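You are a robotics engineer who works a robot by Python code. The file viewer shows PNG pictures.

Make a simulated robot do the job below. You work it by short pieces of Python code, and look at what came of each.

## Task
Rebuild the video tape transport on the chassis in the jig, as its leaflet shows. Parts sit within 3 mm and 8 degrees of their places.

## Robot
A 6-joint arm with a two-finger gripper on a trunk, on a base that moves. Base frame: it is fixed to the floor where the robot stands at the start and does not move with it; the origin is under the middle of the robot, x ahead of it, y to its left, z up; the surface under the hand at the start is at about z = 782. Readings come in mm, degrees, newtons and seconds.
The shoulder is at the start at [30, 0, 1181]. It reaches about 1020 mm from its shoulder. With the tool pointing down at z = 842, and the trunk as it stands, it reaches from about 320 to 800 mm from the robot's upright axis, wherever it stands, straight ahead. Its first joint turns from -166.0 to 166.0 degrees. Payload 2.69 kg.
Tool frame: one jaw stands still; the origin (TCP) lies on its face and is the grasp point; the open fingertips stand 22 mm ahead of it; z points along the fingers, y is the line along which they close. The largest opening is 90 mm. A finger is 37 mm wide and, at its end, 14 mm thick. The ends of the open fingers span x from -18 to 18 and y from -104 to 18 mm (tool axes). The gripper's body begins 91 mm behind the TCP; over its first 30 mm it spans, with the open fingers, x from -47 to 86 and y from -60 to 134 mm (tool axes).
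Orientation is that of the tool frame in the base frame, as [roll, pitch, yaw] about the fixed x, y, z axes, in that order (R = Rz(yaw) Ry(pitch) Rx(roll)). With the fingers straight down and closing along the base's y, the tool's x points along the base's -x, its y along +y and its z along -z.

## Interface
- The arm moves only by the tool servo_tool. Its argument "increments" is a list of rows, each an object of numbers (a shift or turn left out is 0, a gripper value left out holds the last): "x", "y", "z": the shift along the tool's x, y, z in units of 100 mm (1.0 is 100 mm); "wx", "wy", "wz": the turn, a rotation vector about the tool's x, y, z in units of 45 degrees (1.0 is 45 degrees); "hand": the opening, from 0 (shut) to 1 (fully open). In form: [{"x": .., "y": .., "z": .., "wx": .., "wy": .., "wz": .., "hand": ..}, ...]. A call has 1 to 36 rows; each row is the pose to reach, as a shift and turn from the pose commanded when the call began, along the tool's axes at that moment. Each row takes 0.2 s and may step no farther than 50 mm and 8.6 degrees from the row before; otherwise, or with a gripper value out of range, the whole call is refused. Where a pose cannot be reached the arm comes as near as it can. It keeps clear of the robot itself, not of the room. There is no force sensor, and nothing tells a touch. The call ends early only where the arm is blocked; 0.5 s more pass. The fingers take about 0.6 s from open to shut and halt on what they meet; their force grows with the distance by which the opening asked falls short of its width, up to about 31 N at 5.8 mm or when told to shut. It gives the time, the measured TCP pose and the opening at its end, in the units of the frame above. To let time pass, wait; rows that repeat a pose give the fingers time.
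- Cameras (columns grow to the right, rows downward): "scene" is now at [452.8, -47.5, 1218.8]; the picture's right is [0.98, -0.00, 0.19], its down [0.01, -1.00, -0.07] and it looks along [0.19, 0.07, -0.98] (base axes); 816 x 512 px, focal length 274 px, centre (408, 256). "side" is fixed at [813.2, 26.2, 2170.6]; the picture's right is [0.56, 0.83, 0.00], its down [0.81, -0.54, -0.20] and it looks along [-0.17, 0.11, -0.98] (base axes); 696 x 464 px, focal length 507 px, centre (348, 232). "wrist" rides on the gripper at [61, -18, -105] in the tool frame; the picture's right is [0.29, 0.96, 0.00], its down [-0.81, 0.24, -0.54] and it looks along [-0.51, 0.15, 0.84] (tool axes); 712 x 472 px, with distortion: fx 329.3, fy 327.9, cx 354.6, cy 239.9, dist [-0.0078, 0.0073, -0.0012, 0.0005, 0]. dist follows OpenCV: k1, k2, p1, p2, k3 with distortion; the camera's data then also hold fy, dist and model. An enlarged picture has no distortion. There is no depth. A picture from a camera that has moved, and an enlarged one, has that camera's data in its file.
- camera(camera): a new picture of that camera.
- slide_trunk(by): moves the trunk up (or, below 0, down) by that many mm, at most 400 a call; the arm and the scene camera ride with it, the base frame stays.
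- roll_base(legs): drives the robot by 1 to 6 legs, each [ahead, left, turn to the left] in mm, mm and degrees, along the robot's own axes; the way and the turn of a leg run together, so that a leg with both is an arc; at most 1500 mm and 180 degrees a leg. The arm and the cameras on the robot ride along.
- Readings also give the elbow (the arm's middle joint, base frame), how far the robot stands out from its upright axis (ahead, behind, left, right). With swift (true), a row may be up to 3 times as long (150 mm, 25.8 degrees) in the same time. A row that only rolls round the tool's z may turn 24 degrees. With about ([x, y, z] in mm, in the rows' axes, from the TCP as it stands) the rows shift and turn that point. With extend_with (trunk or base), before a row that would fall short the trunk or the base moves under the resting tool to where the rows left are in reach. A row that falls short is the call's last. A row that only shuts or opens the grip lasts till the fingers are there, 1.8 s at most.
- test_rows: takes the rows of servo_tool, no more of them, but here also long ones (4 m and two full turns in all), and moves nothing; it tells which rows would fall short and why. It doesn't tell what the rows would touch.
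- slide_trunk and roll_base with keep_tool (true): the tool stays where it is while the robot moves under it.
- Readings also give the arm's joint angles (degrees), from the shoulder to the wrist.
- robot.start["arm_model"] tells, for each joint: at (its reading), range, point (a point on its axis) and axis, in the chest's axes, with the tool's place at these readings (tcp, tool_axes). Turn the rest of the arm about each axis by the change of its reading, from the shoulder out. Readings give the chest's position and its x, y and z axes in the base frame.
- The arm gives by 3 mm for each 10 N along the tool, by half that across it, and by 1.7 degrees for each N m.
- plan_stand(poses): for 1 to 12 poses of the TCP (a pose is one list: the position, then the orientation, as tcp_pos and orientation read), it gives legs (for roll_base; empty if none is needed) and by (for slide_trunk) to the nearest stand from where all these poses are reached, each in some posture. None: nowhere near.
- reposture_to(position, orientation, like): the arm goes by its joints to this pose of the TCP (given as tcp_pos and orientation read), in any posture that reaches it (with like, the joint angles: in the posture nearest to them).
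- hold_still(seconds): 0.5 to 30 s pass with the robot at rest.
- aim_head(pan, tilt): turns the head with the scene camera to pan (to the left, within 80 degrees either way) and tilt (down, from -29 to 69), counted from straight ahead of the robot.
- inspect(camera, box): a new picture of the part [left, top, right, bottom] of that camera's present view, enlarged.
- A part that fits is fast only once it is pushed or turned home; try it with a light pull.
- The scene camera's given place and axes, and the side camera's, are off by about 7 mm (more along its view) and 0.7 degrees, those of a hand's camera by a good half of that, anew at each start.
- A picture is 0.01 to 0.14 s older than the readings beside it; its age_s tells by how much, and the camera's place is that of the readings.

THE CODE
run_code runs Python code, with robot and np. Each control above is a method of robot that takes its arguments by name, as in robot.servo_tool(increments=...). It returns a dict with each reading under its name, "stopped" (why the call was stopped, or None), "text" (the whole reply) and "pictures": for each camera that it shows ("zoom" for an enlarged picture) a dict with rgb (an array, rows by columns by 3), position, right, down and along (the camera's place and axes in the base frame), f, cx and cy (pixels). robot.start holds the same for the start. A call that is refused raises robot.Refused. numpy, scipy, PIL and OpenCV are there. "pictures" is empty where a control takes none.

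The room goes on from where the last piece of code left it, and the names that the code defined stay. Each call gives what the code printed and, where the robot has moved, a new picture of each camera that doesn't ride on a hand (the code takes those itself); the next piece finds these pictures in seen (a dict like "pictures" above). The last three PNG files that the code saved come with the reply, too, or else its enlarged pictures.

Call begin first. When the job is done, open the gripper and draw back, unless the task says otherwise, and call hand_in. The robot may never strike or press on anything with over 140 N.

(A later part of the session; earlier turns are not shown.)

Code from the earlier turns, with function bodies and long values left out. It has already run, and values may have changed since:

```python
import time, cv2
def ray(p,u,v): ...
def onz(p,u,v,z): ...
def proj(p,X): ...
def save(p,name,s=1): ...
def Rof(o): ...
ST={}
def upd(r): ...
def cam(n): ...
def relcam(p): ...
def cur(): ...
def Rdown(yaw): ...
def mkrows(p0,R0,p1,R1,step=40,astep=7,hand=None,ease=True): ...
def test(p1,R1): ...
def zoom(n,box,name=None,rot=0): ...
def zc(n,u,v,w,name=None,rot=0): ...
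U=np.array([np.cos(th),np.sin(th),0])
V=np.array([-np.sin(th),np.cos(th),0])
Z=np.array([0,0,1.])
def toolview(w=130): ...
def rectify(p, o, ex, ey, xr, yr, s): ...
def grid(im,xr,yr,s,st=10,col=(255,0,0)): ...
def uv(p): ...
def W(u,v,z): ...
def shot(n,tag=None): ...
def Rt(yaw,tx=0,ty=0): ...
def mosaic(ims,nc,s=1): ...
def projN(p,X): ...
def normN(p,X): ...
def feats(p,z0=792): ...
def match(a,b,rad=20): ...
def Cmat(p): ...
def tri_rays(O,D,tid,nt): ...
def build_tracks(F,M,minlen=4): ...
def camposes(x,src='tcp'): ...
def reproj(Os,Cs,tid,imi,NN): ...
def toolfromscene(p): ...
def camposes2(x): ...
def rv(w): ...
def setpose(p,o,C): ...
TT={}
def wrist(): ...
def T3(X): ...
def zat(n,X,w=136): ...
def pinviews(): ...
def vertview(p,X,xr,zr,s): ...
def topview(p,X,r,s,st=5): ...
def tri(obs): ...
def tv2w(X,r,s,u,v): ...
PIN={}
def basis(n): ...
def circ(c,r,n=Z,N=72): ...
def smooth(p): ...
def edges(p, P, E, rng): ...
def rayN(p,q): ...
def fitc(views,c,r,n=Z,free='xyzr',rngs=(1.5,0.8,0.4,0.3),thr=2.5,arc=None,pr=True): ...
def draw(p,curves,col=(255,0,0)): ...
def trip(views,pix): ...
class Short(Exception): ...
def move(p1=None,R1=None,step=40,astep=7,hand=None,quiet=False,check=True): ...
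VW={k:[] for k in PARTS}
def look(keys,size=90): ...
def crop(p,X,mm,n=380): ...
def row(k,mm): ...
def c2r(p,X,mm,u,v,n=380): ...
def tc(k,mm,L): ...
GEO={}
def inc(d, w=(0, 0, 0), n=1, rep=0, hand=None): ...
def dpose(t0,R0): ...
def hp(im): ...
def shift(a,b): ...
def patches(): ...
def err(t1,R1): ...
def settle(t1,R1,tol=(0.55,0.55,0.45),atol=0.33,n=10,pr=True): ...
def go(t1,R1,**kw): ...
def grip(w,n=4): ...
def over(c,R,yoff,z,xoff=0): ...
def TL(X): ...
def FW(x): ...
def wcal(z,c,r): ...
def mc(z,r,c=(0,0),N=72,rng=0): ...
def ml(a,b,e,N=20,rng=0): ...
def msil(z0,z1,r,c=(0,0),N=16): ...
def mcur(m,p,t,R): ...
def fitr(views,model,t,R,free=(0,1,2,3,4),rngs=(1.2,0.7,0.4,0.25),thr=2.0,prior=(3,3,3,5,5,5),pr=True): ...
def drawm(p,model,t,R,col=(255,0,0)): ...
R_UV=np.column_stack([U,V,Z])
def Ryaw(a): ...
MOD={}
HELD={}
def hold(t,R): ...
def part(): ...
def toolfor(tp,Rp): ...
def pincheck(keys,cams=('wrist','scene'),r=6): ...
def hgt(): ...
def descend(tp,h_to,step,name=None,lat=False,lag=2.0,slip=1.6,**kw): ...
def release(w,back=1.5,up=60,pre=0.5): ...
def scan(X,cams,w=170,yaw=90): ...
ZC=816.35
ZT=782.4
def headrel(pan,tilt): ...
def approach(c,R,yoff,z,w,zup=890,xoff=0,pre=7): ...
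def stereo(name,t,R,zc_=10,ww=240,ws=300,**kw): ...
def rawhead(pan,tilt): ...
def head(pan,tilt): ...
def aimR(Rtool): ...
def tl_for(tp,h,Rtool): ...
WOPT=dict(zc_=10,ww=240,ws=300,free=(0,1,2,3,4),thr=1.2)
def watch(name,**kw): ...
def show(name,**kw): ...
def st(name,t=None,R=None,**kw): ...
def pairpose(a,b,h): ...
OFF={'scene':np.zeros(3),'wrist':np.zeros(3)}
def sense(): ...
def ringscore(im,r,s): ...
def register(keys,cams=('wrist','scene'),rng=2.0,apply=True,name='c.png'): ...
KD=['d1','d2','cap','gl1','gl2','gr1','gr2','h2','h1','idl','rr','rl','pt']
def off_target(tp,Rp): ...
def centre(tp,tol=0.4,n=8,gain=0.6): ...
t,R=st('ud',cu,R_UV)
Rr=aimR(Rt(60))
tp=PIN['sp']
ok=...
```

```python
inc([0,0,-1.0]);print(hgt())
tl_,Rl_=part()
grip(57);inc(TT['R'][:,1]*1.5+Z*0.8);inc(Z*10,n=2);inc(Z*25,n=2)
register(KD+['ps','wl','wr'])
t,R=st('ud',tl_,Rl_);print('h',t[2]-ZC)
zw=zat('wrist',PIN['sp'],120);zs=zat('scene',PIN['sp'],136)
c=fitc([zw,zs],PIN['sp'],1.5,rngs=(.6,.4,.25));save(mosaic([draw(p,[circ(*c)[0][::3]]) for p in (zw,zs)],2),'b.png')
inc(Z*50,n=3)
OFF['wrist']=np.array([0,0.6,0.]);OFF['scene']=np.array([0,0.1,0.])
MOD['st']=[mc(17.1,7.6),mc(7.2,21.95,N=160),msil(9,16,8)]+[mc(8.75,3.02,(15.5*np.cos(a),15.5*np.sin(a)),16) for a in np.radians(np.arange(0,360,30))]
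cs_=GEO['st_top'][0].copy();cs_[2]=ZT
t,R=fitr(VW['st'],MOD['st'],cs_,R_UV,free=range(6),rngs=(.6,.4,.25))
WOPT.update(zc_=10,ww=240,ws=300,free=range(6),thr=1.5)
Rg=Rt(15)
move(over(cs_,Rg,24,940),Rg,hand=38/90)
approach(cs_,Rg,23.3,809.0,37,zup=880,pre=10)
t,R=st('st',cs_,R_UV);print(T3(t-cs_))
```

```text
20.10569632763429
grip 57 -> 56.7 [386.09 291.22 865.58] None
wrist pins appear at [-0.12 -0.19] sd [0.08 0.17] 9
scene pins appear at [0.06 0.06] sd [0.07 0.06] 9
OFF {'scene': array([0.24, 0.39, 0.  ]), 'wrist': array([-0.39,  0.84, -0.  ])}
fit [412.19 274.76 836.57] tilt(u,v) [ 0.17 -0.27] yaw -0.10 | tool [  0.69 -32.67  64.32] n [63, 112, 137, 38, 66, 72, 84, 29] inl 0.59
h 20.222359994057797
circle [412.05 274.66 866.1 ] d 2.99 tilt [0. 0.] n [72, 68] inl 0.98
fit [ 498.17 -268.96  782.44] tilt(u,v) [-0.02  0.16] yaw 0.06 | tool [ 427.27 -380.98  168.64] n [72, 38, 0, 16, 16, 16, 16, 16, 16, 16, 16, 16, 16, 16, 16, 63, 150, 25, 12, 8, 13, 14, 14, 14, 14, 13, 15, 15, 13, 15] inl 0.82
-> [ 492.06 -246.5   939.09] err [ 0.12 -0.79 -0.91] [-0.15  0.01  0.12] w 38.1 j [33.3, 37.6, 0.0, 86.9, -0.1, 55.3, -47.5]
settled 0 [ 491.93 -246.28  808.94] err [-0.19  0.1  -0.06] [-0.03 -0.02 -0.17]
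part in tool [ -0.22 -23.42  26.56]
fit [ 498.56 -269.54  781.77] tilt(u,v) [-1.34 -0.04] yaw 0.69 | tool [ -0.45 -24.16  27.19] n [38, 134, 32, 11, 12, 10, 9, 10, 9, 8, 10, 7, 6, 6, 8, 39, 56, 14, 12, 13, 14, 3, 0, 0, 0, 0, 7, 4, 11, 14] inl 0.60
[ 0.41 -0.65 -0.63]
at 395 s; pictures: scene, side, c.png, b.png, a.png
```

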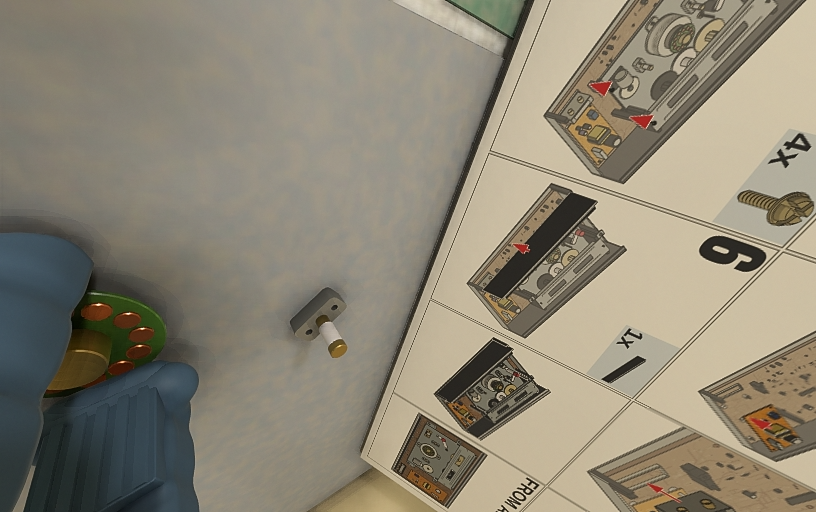

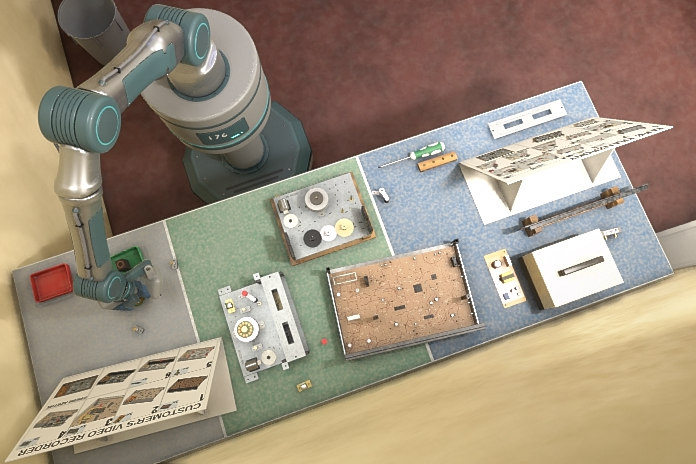

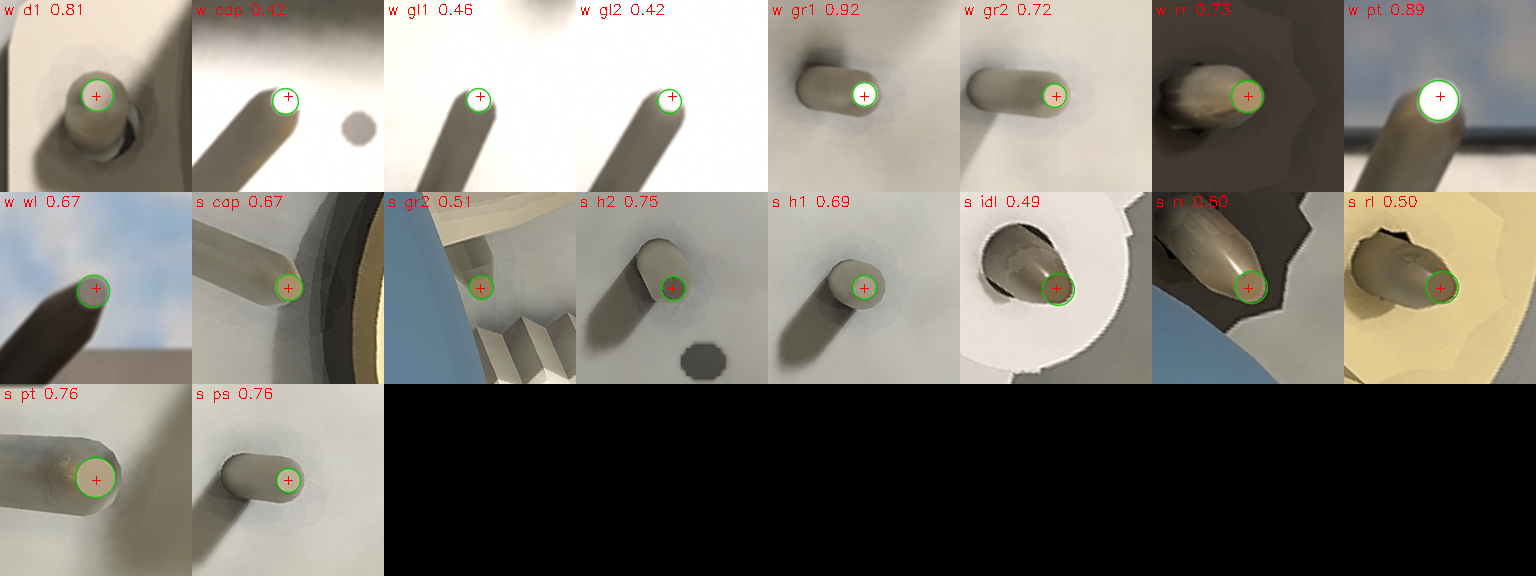

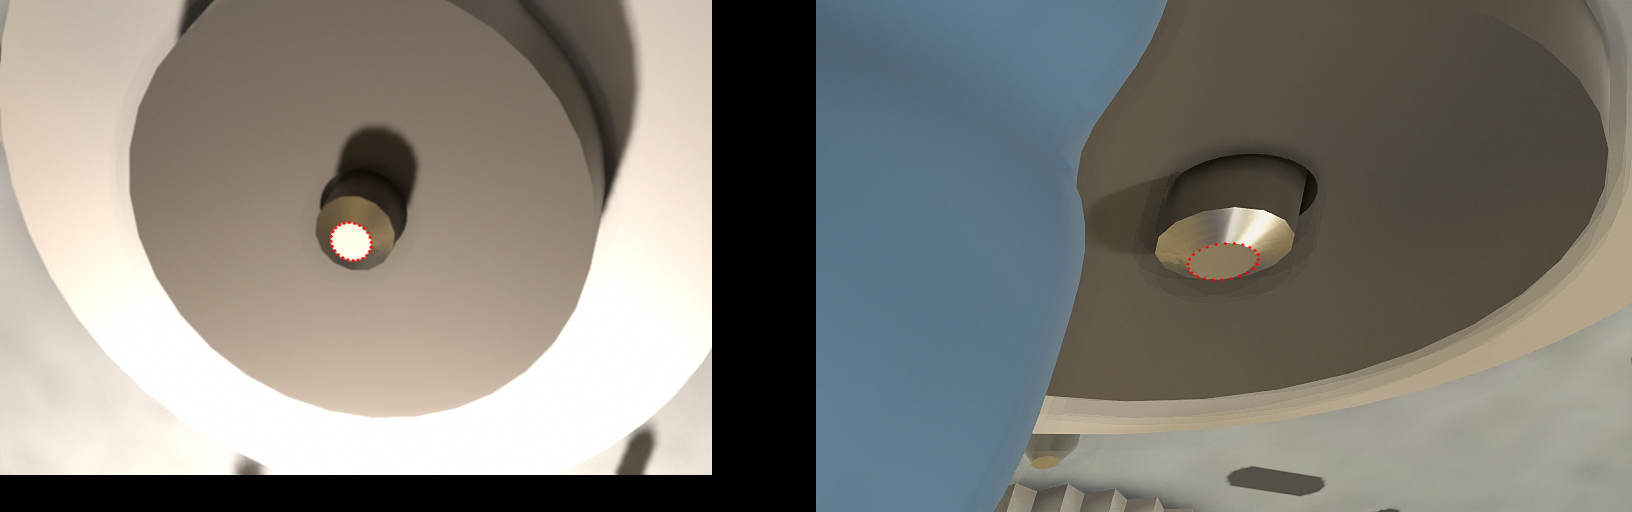

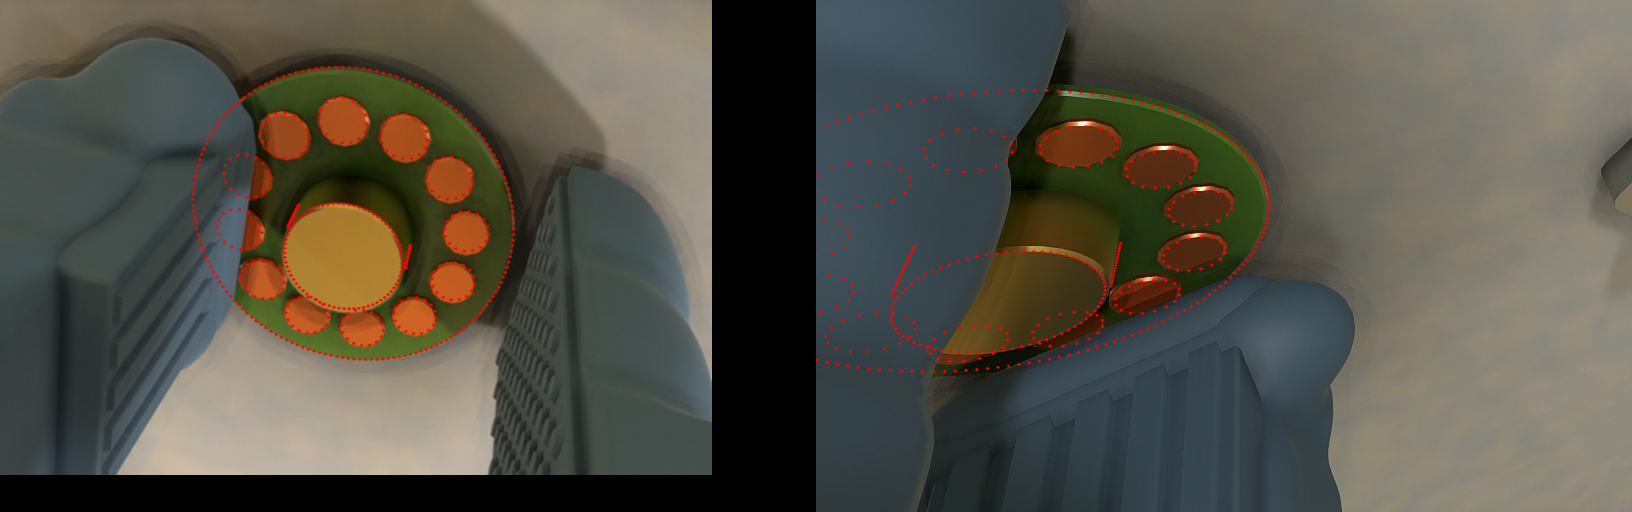

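```python
PIN['sp']=W(412.0,274.68,865.9)
MOD['st']=[mc(17.1,7.6),mc(7.3,21.7,N=160),msil(9,16,8)]+[mc(8.75,3.02,(15.5*np.cos(a),15.5*np.sin(a)),16) for a in np.radians(np.arange(0,360,30))]
ts,Rs=t.copy(),R.copy()
go(over(ts,Rg,22.0,808.8),Rg,step=2,tol=(.5,.5,.4))
t,R=st('st',ts,R_UV);print(T3(t-ts))
```

```text
settled 2 [ 493.29 -248.31  808.84] err [ 0.42 -0.02  0.04] [-0.04 -0.03 -0.18]
fit [ 498.57 -269.52  781.89] tilt(u,v) [-1.52 -0.78] yaw -0.55 | tool [  0.33 -21.84  26.97] n [36, 85, 32, 11, 14, 15, 14, 13, 8, 9, 8, 8, 8, 6, 10, 29, 64, 15, 7, 6, 8, 0, 0, 0, 0, 0, 2, 5, 14, 8] inl 0.57
[0.01 0.02 0.12]
at 396 s; pictures: scene, side, a.png
```

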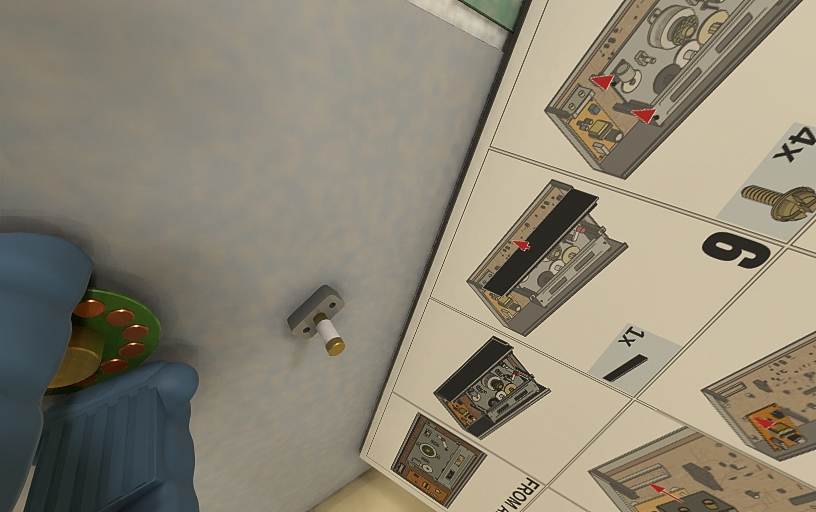

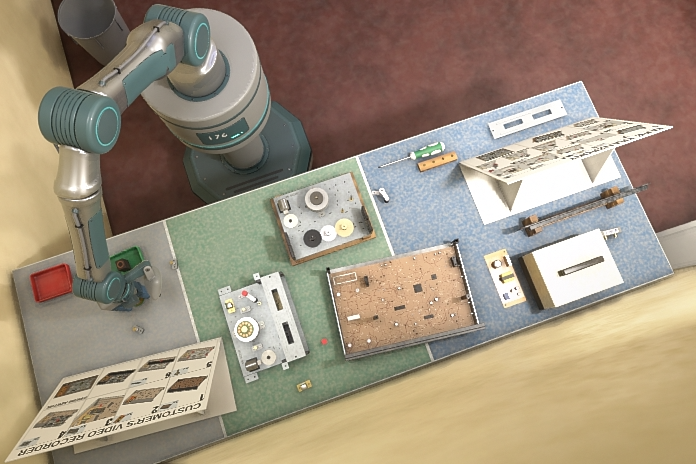

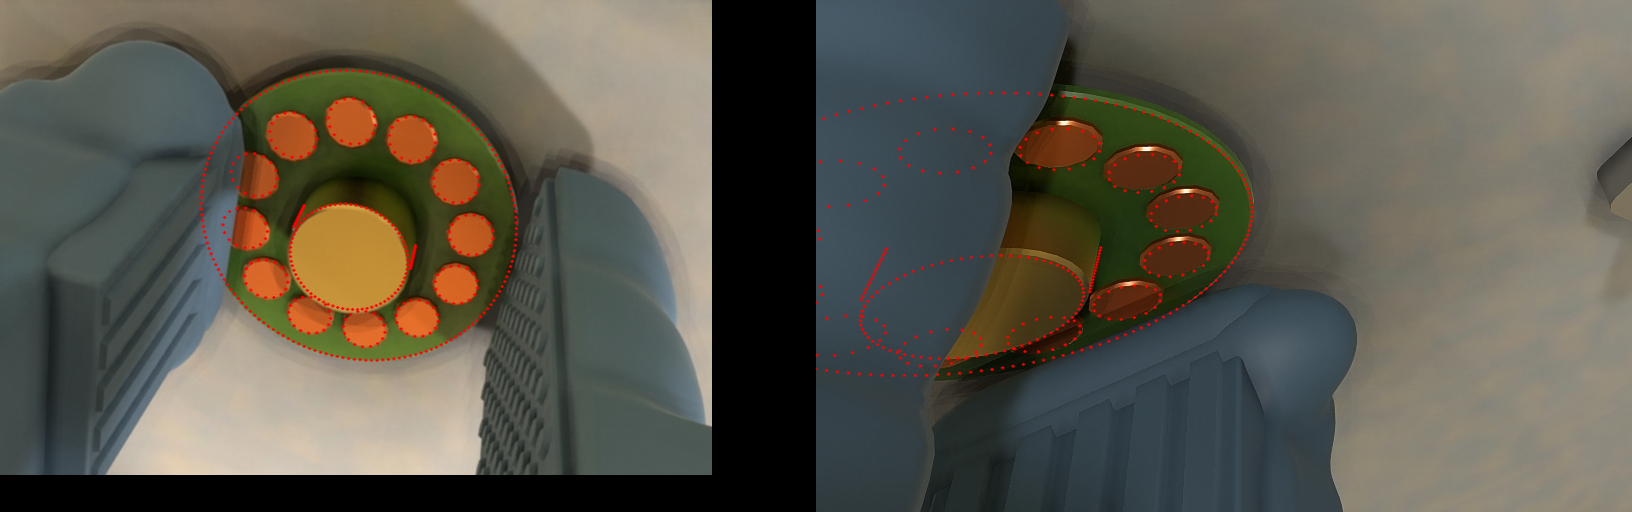

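```python
for w in (33.5,30.2,26.8): grip(w,3)
st('st')
inc([0,0,8],n=4);upd(robot.hold_still(seconds=1));sense();st('st');print(ST['gripper_width'])
```

```text
grip 33.5 -> 32.8 [ 493.07 -248.47  809.32] None
grip 30.2 -> 29.9 [ 493.8  -248.38  808.7 ] None
grip 26.8 -> 28.7 [ 493.39 -248.64  808.96] None
fit [ 498.19 -269.17  782.  ] tilt(u,v) [-1.08 -0.63] yaw -0.86 | tool [  0.57 -21.17  26.89] n [38, 97, 31, 10, 10, 9, 6, 11, 8, 8, 10, 8, 5, 6, 8, 27, 65, 16, 13, 8, 9, 0, 0, 0, 0, 0, 3, 8, 3, 10] inl 0.52
fit [ 498.02 -268.25  790.21] tilt(u,v) [-1.72 -0.52] yaw -1.36 | tool [  0.33 -21.3   26.97] n [40, 92, 24, 10, 12, 15, 14, 12, 11, 9, 10, 9, 4, 4, 5, 29, 67, 16, 11, 6, 10, 0, 0, 0, 0, 0, 4, 4, 2, 7] inl 0.55
28.7
at 401 s; pictures: scene, side, a.png
```

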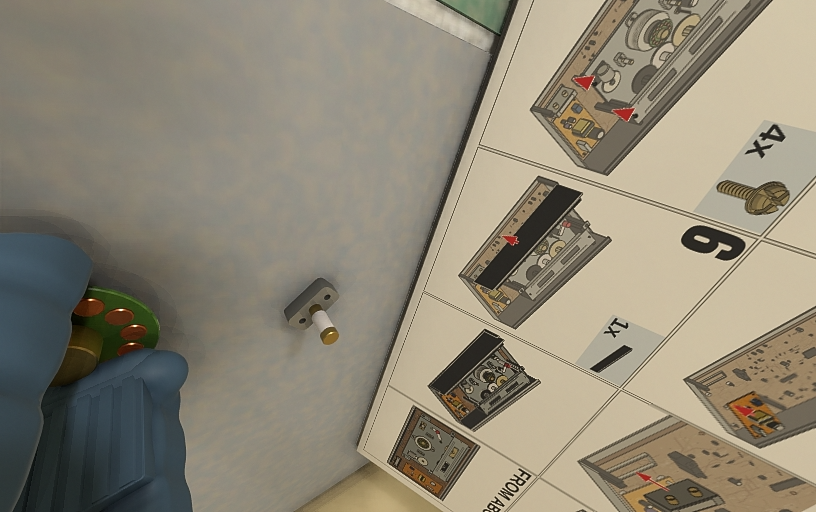

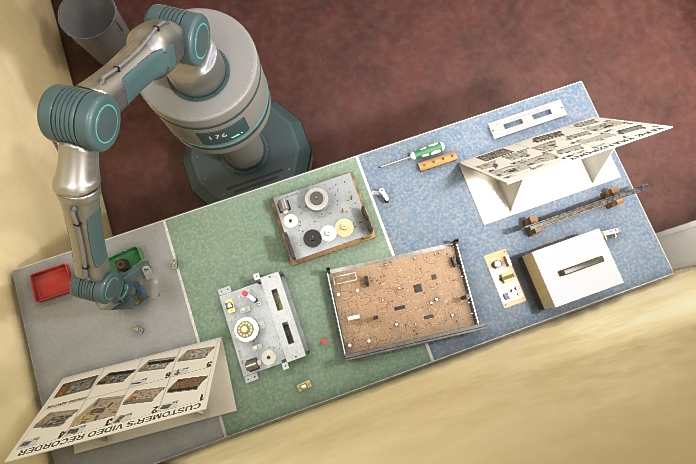

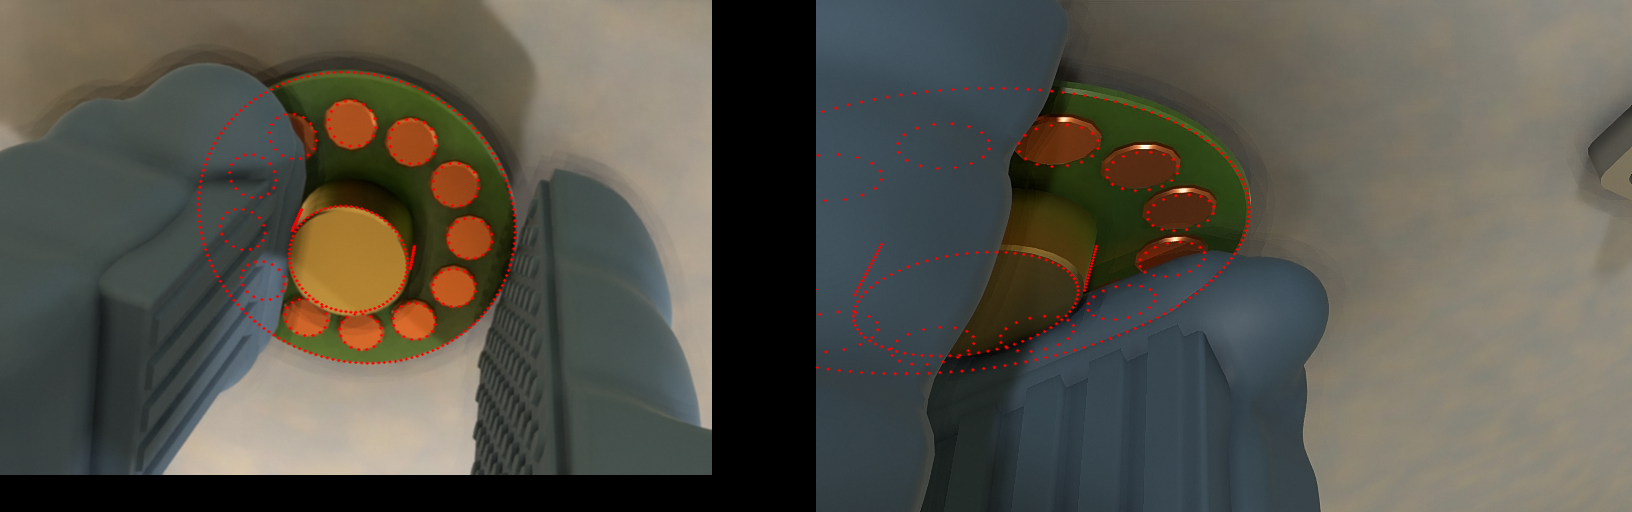

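```python
HELD['R']=TT['R'].T@R_UV
inc([0,0,70],n=5)
move(W(470,-100,945),Rg,step=25,quiet=True)
Rr=aimR(Rg)
move(*tl_for(PIN['sp'],100,Rr),step=25)
go(*tl_for(PIN['sp'],58,Rr),step=12)
register(KD+['ps','wl','wr']);st('st');off_target(PIN['sp'],R_UV)
```

```text
-> [407.02 294.61 945.11] err [ 0.12 -0.65  1.71] [-0.03 -0.41 -0.2 ] w 28.7 j [-25.1, 21.8, 0.0, 113.6, 0.2, 44.2, 11.1]
settled 3 [406.93 295.23 901.53] err [ 0.03 -0.02  0.13] [0.15 0.33 0.14]
wrist pins appear at [ 0.28 -0.69] sd [0.09 0.05] 8
scene pins appear at [ 0.16 -0.19] sd [0.1  0.17] 10
OFF {'scene': array([0.1 , 0.32, 0.  ]), 'wrist': array([0.09, 1.34, 0.01])}
fit [411.55 275.26 874.94] tilt(u,v) [-0.02  0.28] yaw -0.74 | tool [  0.56 -20.7   26.44] n [69, 96, 31, 16, 16, 16, 12, 12, 13, 11, 12, 4, 4, 6, 3, 32, 32, 16, 12, 12, 13, 0, 0, 0, 0, 1, 4, 6, 5, 11] inl 0.68
part-target [-0.45  0.58] h 58.6 rot [-0.28 -0.02 -0.74]
at 412 s; pictures: scene, side, c.png, a.png
```

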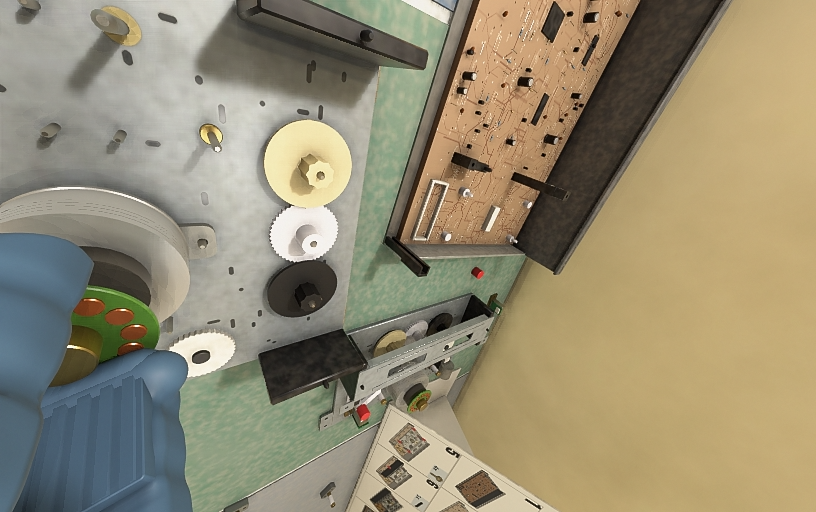

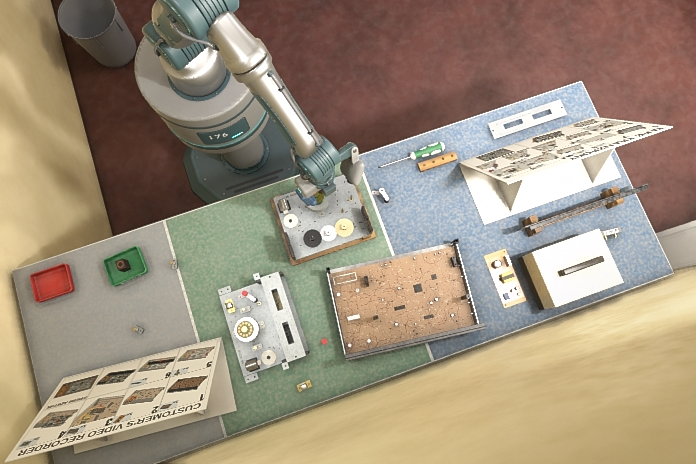

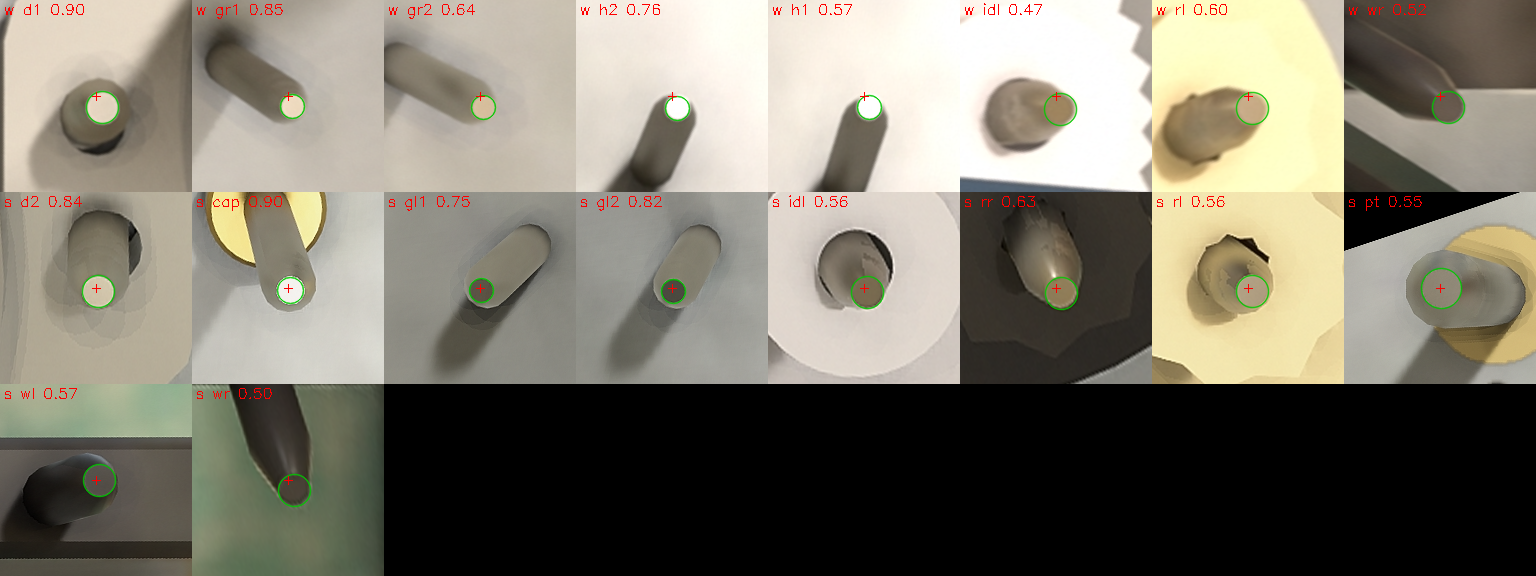

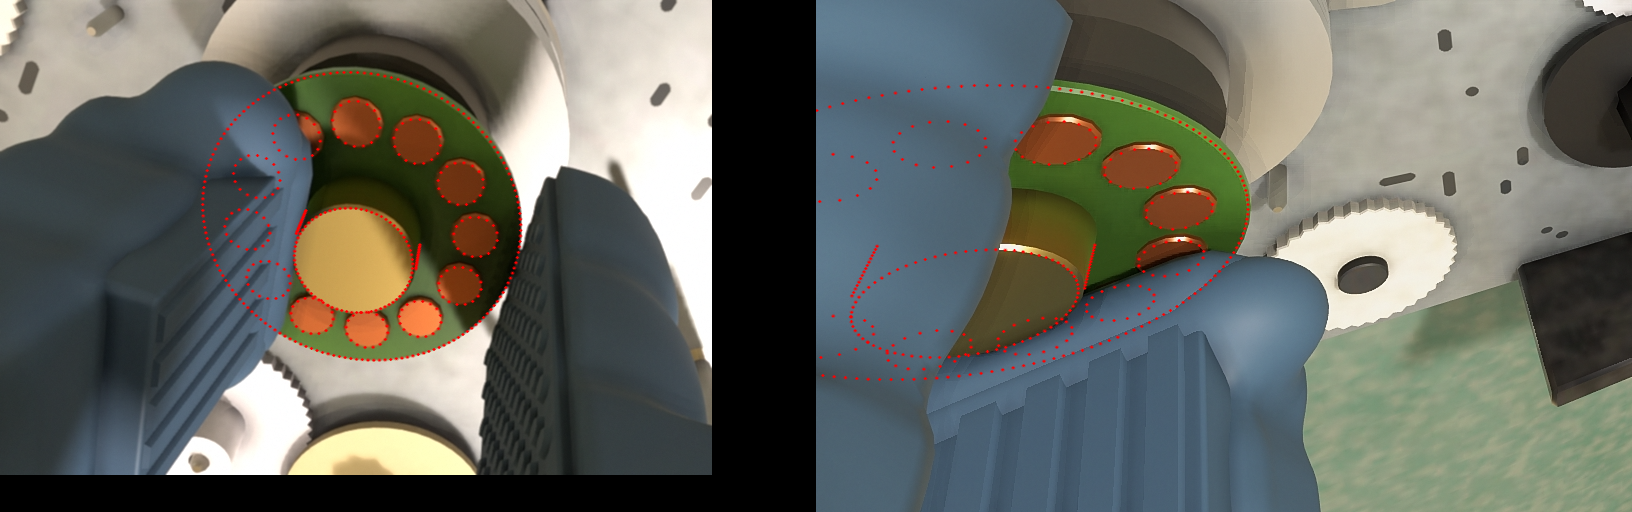

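```python
tp=PIN['sp']
descend(tp,52,3,None,lat=True);centre(tp)
ok=descend(tp,43.0,1.2,'st',lag=2.2,slip=1.2)
show('st')
```

```text
h 55.0 lat -0.30 0.20 lag -0.3 w 28.7
h 51.7 lat 0.03 -0.22 lag -0.3 w 28.7
centred 0 [ 0.03 -0.22] h 51.7
h 50.6 lat 0.21 -0.19 lag -0.0 w 28.7 inhand [-0.01  0.02  0.01] tilt [-0.01  0.2 ]
h 49.4 lat 0.82 -0.24 lag -0.1 w 28.7 inhand [-0.02  0.01  0.02] tilt [0.02 0.25]
h 48.1 lat 0.87 0.38 lag -0.4 w 28.7 inhand [-0.02  0.    0.02] tilt [0.02 0.32]
h 48.1 lat 0.70 0.27 lag 0.7 w 28.7 inhand [-0.02  0.    0.02] tilt [0.02 0.3 ]
h 47.0 lat 0.49 0.56 lag 0.7 w 28.7 inhand [-0.14 -0.06  0.08] tilt [0.46 0.71]
h 44.4 lat 0.54 0.54 lag -0.7 w 28.7 inhand [-0.13 -0.07  0.1 ] tilt [0.36 0.65]
h 44.0 lat 0.44 0.57 lag 0.0 w 28.7 inhand [-0.1  -0.04  0.11] tilt [0.2 0.5]
h 44.0 lat 0.38 0.50 lag 1.1 w 28.7 inhand [-0.08 -0.04  0.11] tilt [0.13 0.48]
at 417 s; pictures: scene, side, a.png
```

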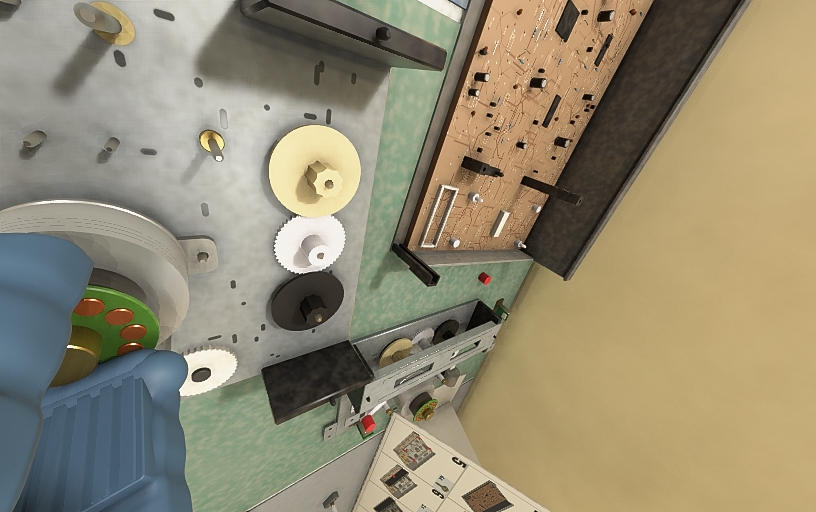

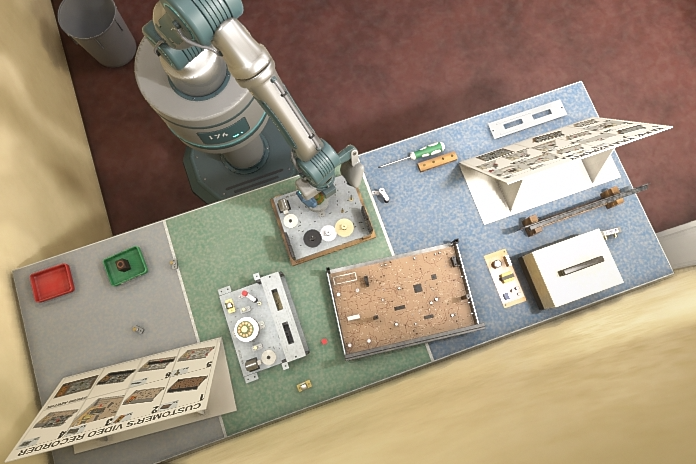

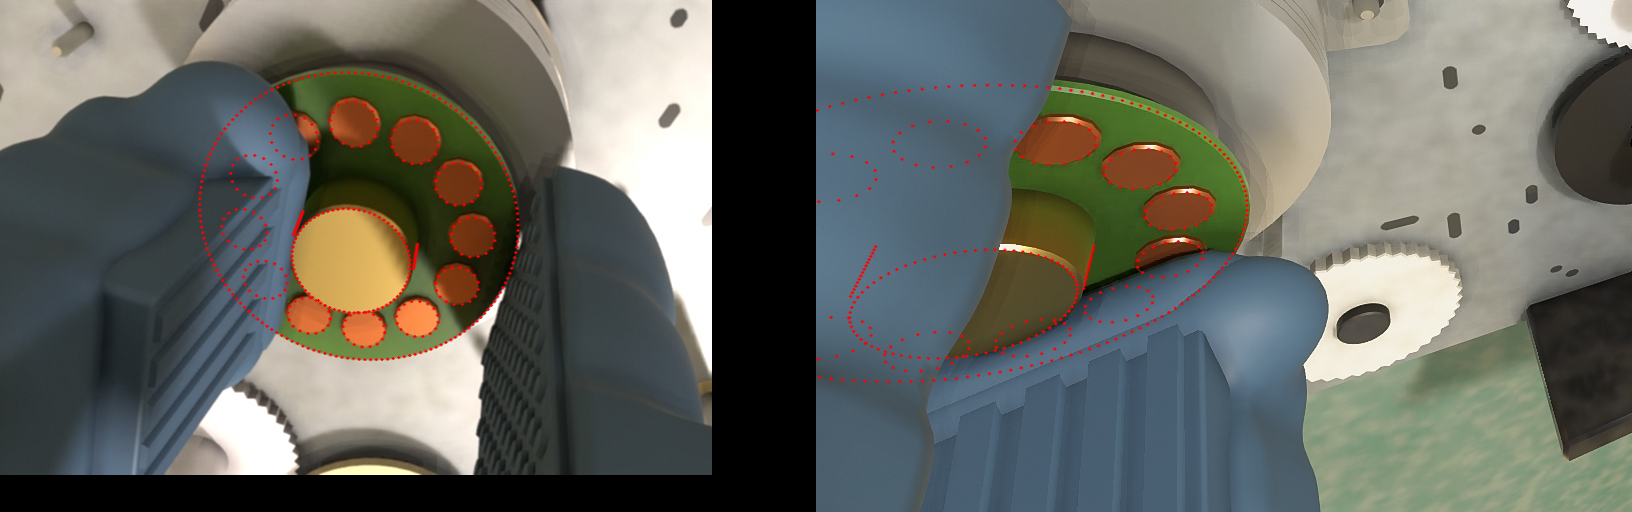

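```python
for i in range(2):
    inc([0,0,-1.0]);print(hgt())
tl_,Rl_=part()
grip(36);inc(TT['R'][:,1]*1.5+Z*1.0);inc(Z*10,n=2);inc(Z*15,n=2)
register(KD+['ps','wl','wr'])
t,R=st('st',tl_,Rl_);print('h',t[2]-ZC)
inc(Z*45,n=3)
```

```text
43.960885921819
43.95471567294692
grip 36 -> 34.8 [408.03 295.2  885.26] None
wrist pins appear at [0.06 0.12] sd [0.09 0.07] 9
scene pins appear at [0.09 0.25] sd [0.11 0.18] 10
OFF {'scene': array([0.26, 0.1 , 0.  ]), 'wrist': array([0.18, 1.23, 0.01])}
fit [411.97 274.57 860.32] tilt(u,v) [-0.18 -0.21] yaw -1.07 | tool [  0.2  -22.19  49.35] n [64, 122, 22, 15, 15, 15, 11, 10, 9, 7, 10, 9, 12, 12, 15, 37, 33, 16, 12, 12, 15, 0, 0, 0, 0, 0, 3, 12, 12, 12] inl 0.64
h 43.97150151925496
at 422 s; pictures: scene, side, c.png, a.png
```

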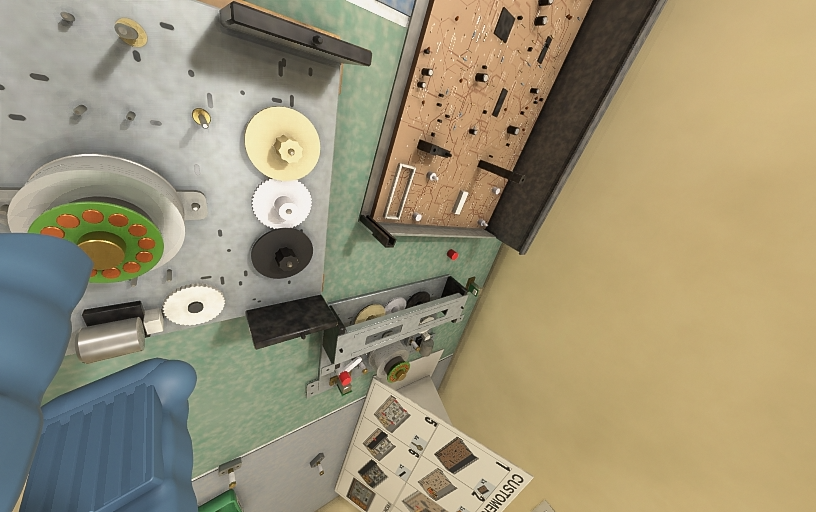

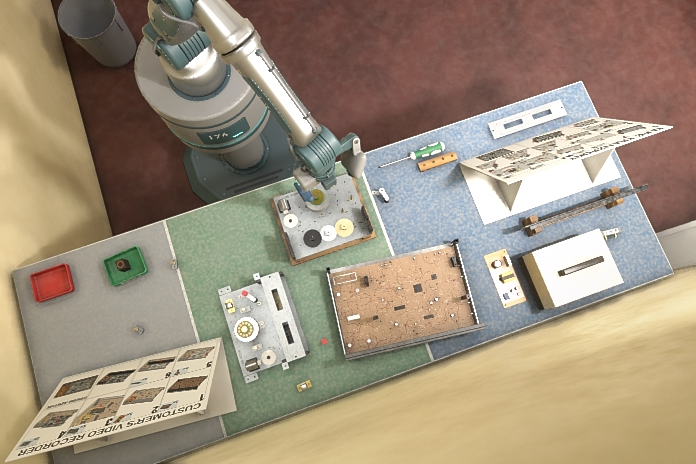

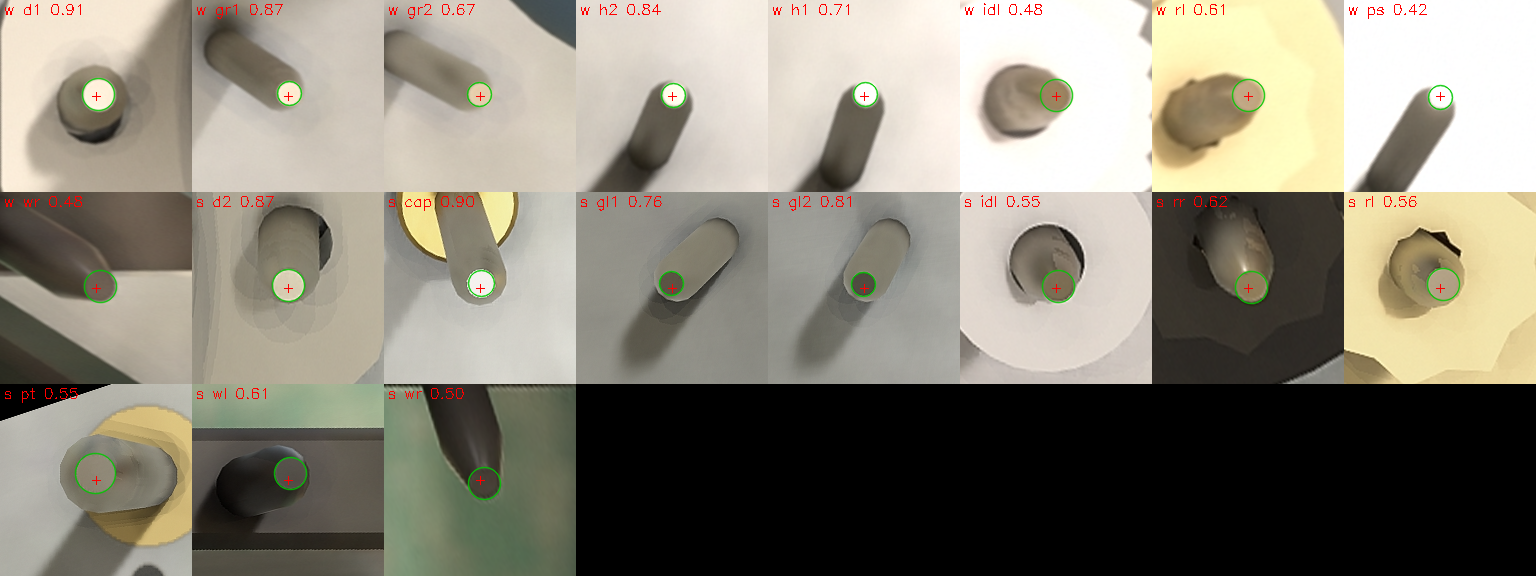

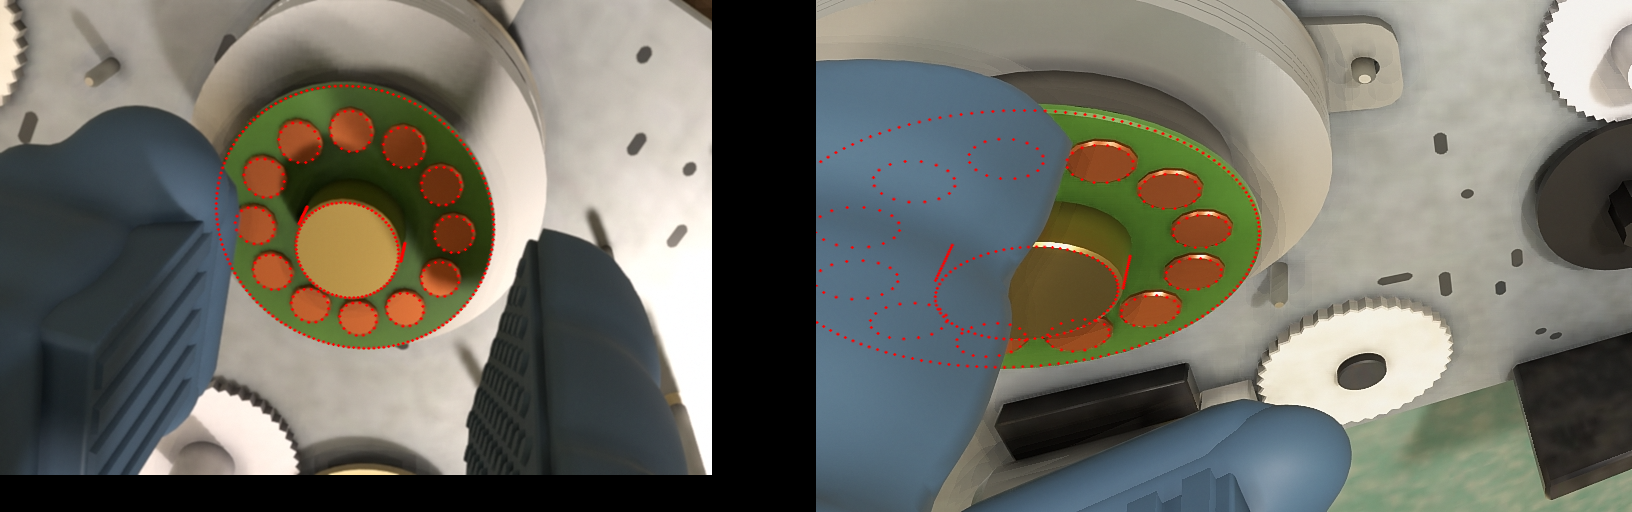

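```python
head(0,0);OFF['scene']=np.zeros(3)
X=W(415,200,ZC+10)
def camat(c,yaw):
    R=Rt(yaw);move(W(*c)-R@NOM_scene[0],R,quiet=True);upd(robot.hold_still(seconds=0.5));return sense()
camat((400,205,1030),15);v1=zat('scene',X,240);a1=TT['scene']
camat((420,330,1030),15);v2=zat('scene',X,240)
c=fitc([v1,v2],onz(v1,*proj(v1,W(437,188,ZC+10)),ZC+10),4.5,rngs=(2,1.5,.8,.4))
c2=fitc([v1,v2],c[0]-2*Z,19,rngs=(2,1.5,1.2))
save(mosaic([draw(p,[circ(*c)[0],circ(*c2)[0]]) for p in (v1,v2)],2),'b.png')
save(grid(rectify(v1,[0,0,ZC+14],U,-V,(350,480),(-250,-160),8),(350,480),(-250,-160),8,10),'a.png')
```

```text
head [0.1, 0.1] tool jump [-0.26  0.11 -0.3 ] [0.02 0.15 0.07]
circle [439.78 188.99 822.91] d 9.97 tilt [0. 0.] n [70, 66] inl 0.76
circle [439.84 189.03 820.  ] d 38.73 tilt [0. 0.] n [71, 72] inl 0.27
at 430 s; pictures: scene, side, b.png, a.png
```

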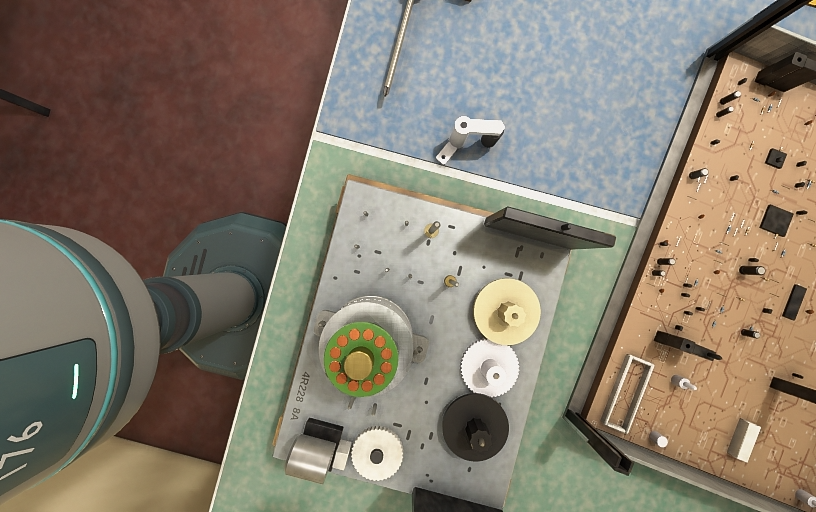

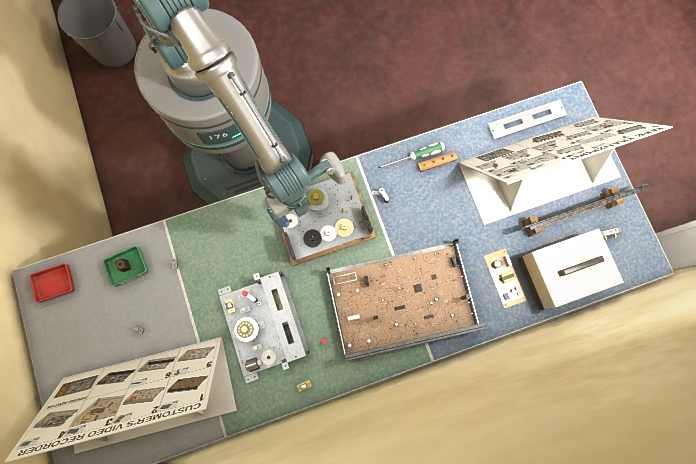

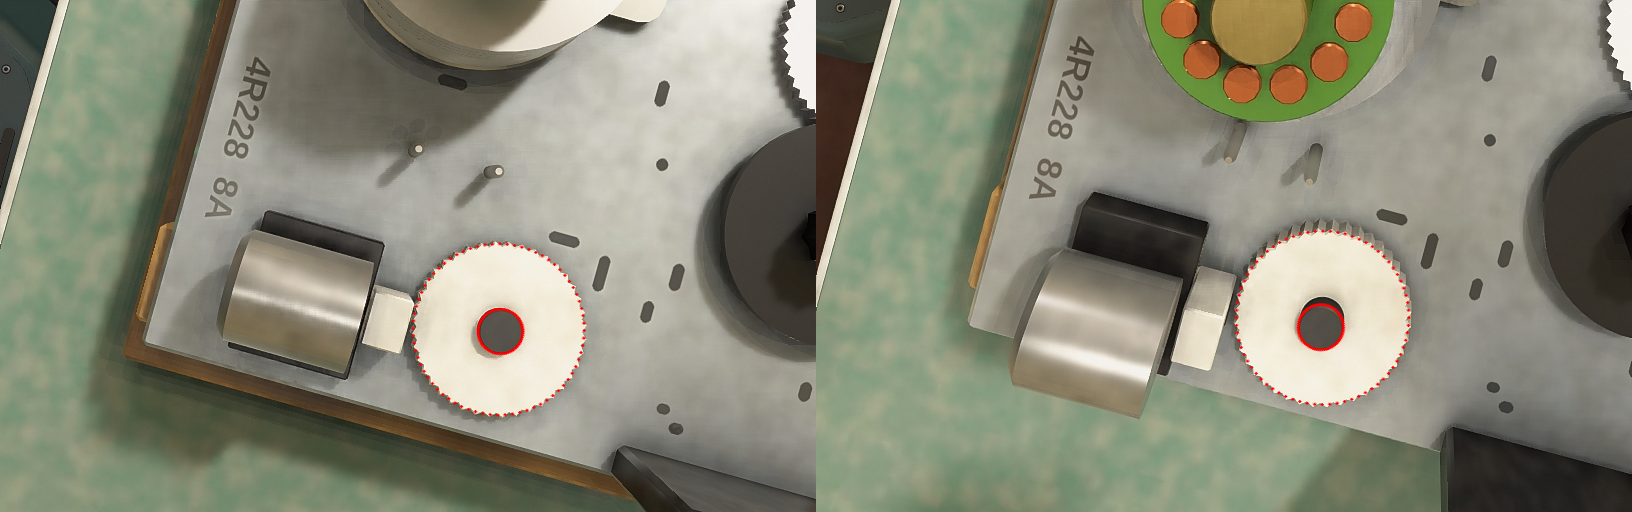

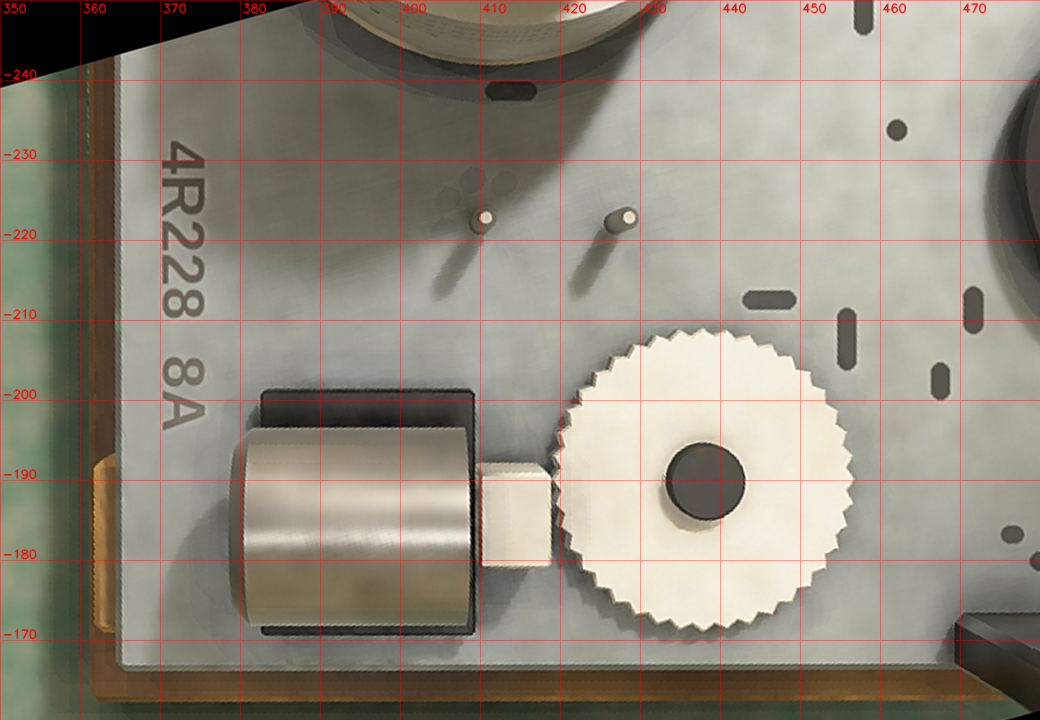

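```python
def box(z,a,b,r,N=14):
    return [ml((-a+r,b,z),(a-r,b,z),(0,1,0),N*2),ml((-a+r,-b,z),(a-r,-b,z),(0,-1,0),N*2),ml((a,-b+r,z),(a,b-r,z),(1,0,0),N),ml((-a,-b+r,z),(-a,b-r,z),(-1,0,0),N)]
MOD['g']=[mc(32,3.78,N=48),mc(9,1.84,(9,0),24),mc(9,1.84,(-9,0),24),msil(15,25,3.75),msil(28.5,31,4.2,N=6)]+box(9,14,7,3)+box(0,14,7,3)[:2]
GP={}
for k in ('g1','g2'):
    c=(GEO[k+'_a'][0]+GEO[k+'_b'][0])/2;c[2]=ZT;d=T3(GEO[k+'_b'][0]-GEO[k+'_a'][0]);y=np.degrees(np.arctan2(d[1],d[0]))
    GP[k]=fitr(VW[k],MOD['g'],c,Ryaw(y),free=range(6),rngs=(.4,.25))+(y,)
save(mosaic([cv2.resize(drawm(p,MOD['g'],*GP[k][:2])[100:420,200:620],None,fx=1.8,fy=1.8) for k,p in (('g1',VW['g1'][0]),('g2',VW['g2'][1]))],2),'b.png')
head(-35,38);OFF['wrist']=np.array([0,0.4,0.]);OFF['scene']=np.array([0,0.2,0.])
cg,Rgp,y=GP['g1'];Rg=Rt(90+y)
move(over(cg,Rg,6,950,5),Rg,hand=16/90)
approach(cg,Rg,5.8,ZT+11.5+22,16,zup=880,xoff=5,pre=24)
WOPT.update(zc_=16,ww=200,ws=260,free=range(6),thr=1.2)
t,R=st('g',cg,Rgp,rngs=(.8,.5,.3));print(T3(t-cg))
```

```text
fit [ 441.99 -147.35  782.44] tilt(u,v) [ 0.01 -0.02] yaw -9.75 | tool [ 102.4  -354.81  179.47] n [46, 24, 24, 30, 12, 18, 28, 14, 14, 7, 28, 45, 19, 24, 26, 12, 27, 19, 14, 14, 10, 6, 40, 24, 24, 32, 9, 28, 20, 14, 14, 26, 5] inl 0.87
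fit [ 579.77 -285.06  782.54] tilt(u,v) [ 0.01 -0.09] yaw 44.95 | tool [   3.95 -522.9   178.88] n [39, 24, 24, 29, 10, 28, 18, 14, 14, 28, 8, 44, 24, 24, 32, 12, 28, 22, 14, 14, 28, 2] inl 0.83
head [-35.0, 38.1] tool jump [-0.04 -0.19  0.1 ] [-0.05 -0.02 -0.06]
-> [ 438.65 -142.29  950.07] err [ 1.72 -0.88  0.07] [-0.01 -0.04  0.27] w 16.2 j [26.8, 25.2, 0.0, 106.9, 0.1, 47.8, -106.5]
settled 5 [ 437.5  -141.75  816.27] err [ 0.37 -0.31  0.37] [-0.05 -0.13  0.03]
part in tool [ 4.74 -5.3  33.85]
fit [ 442.05 -147.87  782.83] tilt(u,v) [ 0.07 -0.25] yaw -10.08 | tool [ 5.24 -5.44 33.46] n [48, 24, 14, 32, 9, 19, 23, 6, 1, 9, 25, 0, 0, 0, 0, 0, 0, 0, 0, 0, 0, 0] inl 0.82
[ 0.06 -0.52  0.39]
at 443 s; pictures: scene, side, b.png, a.png
```

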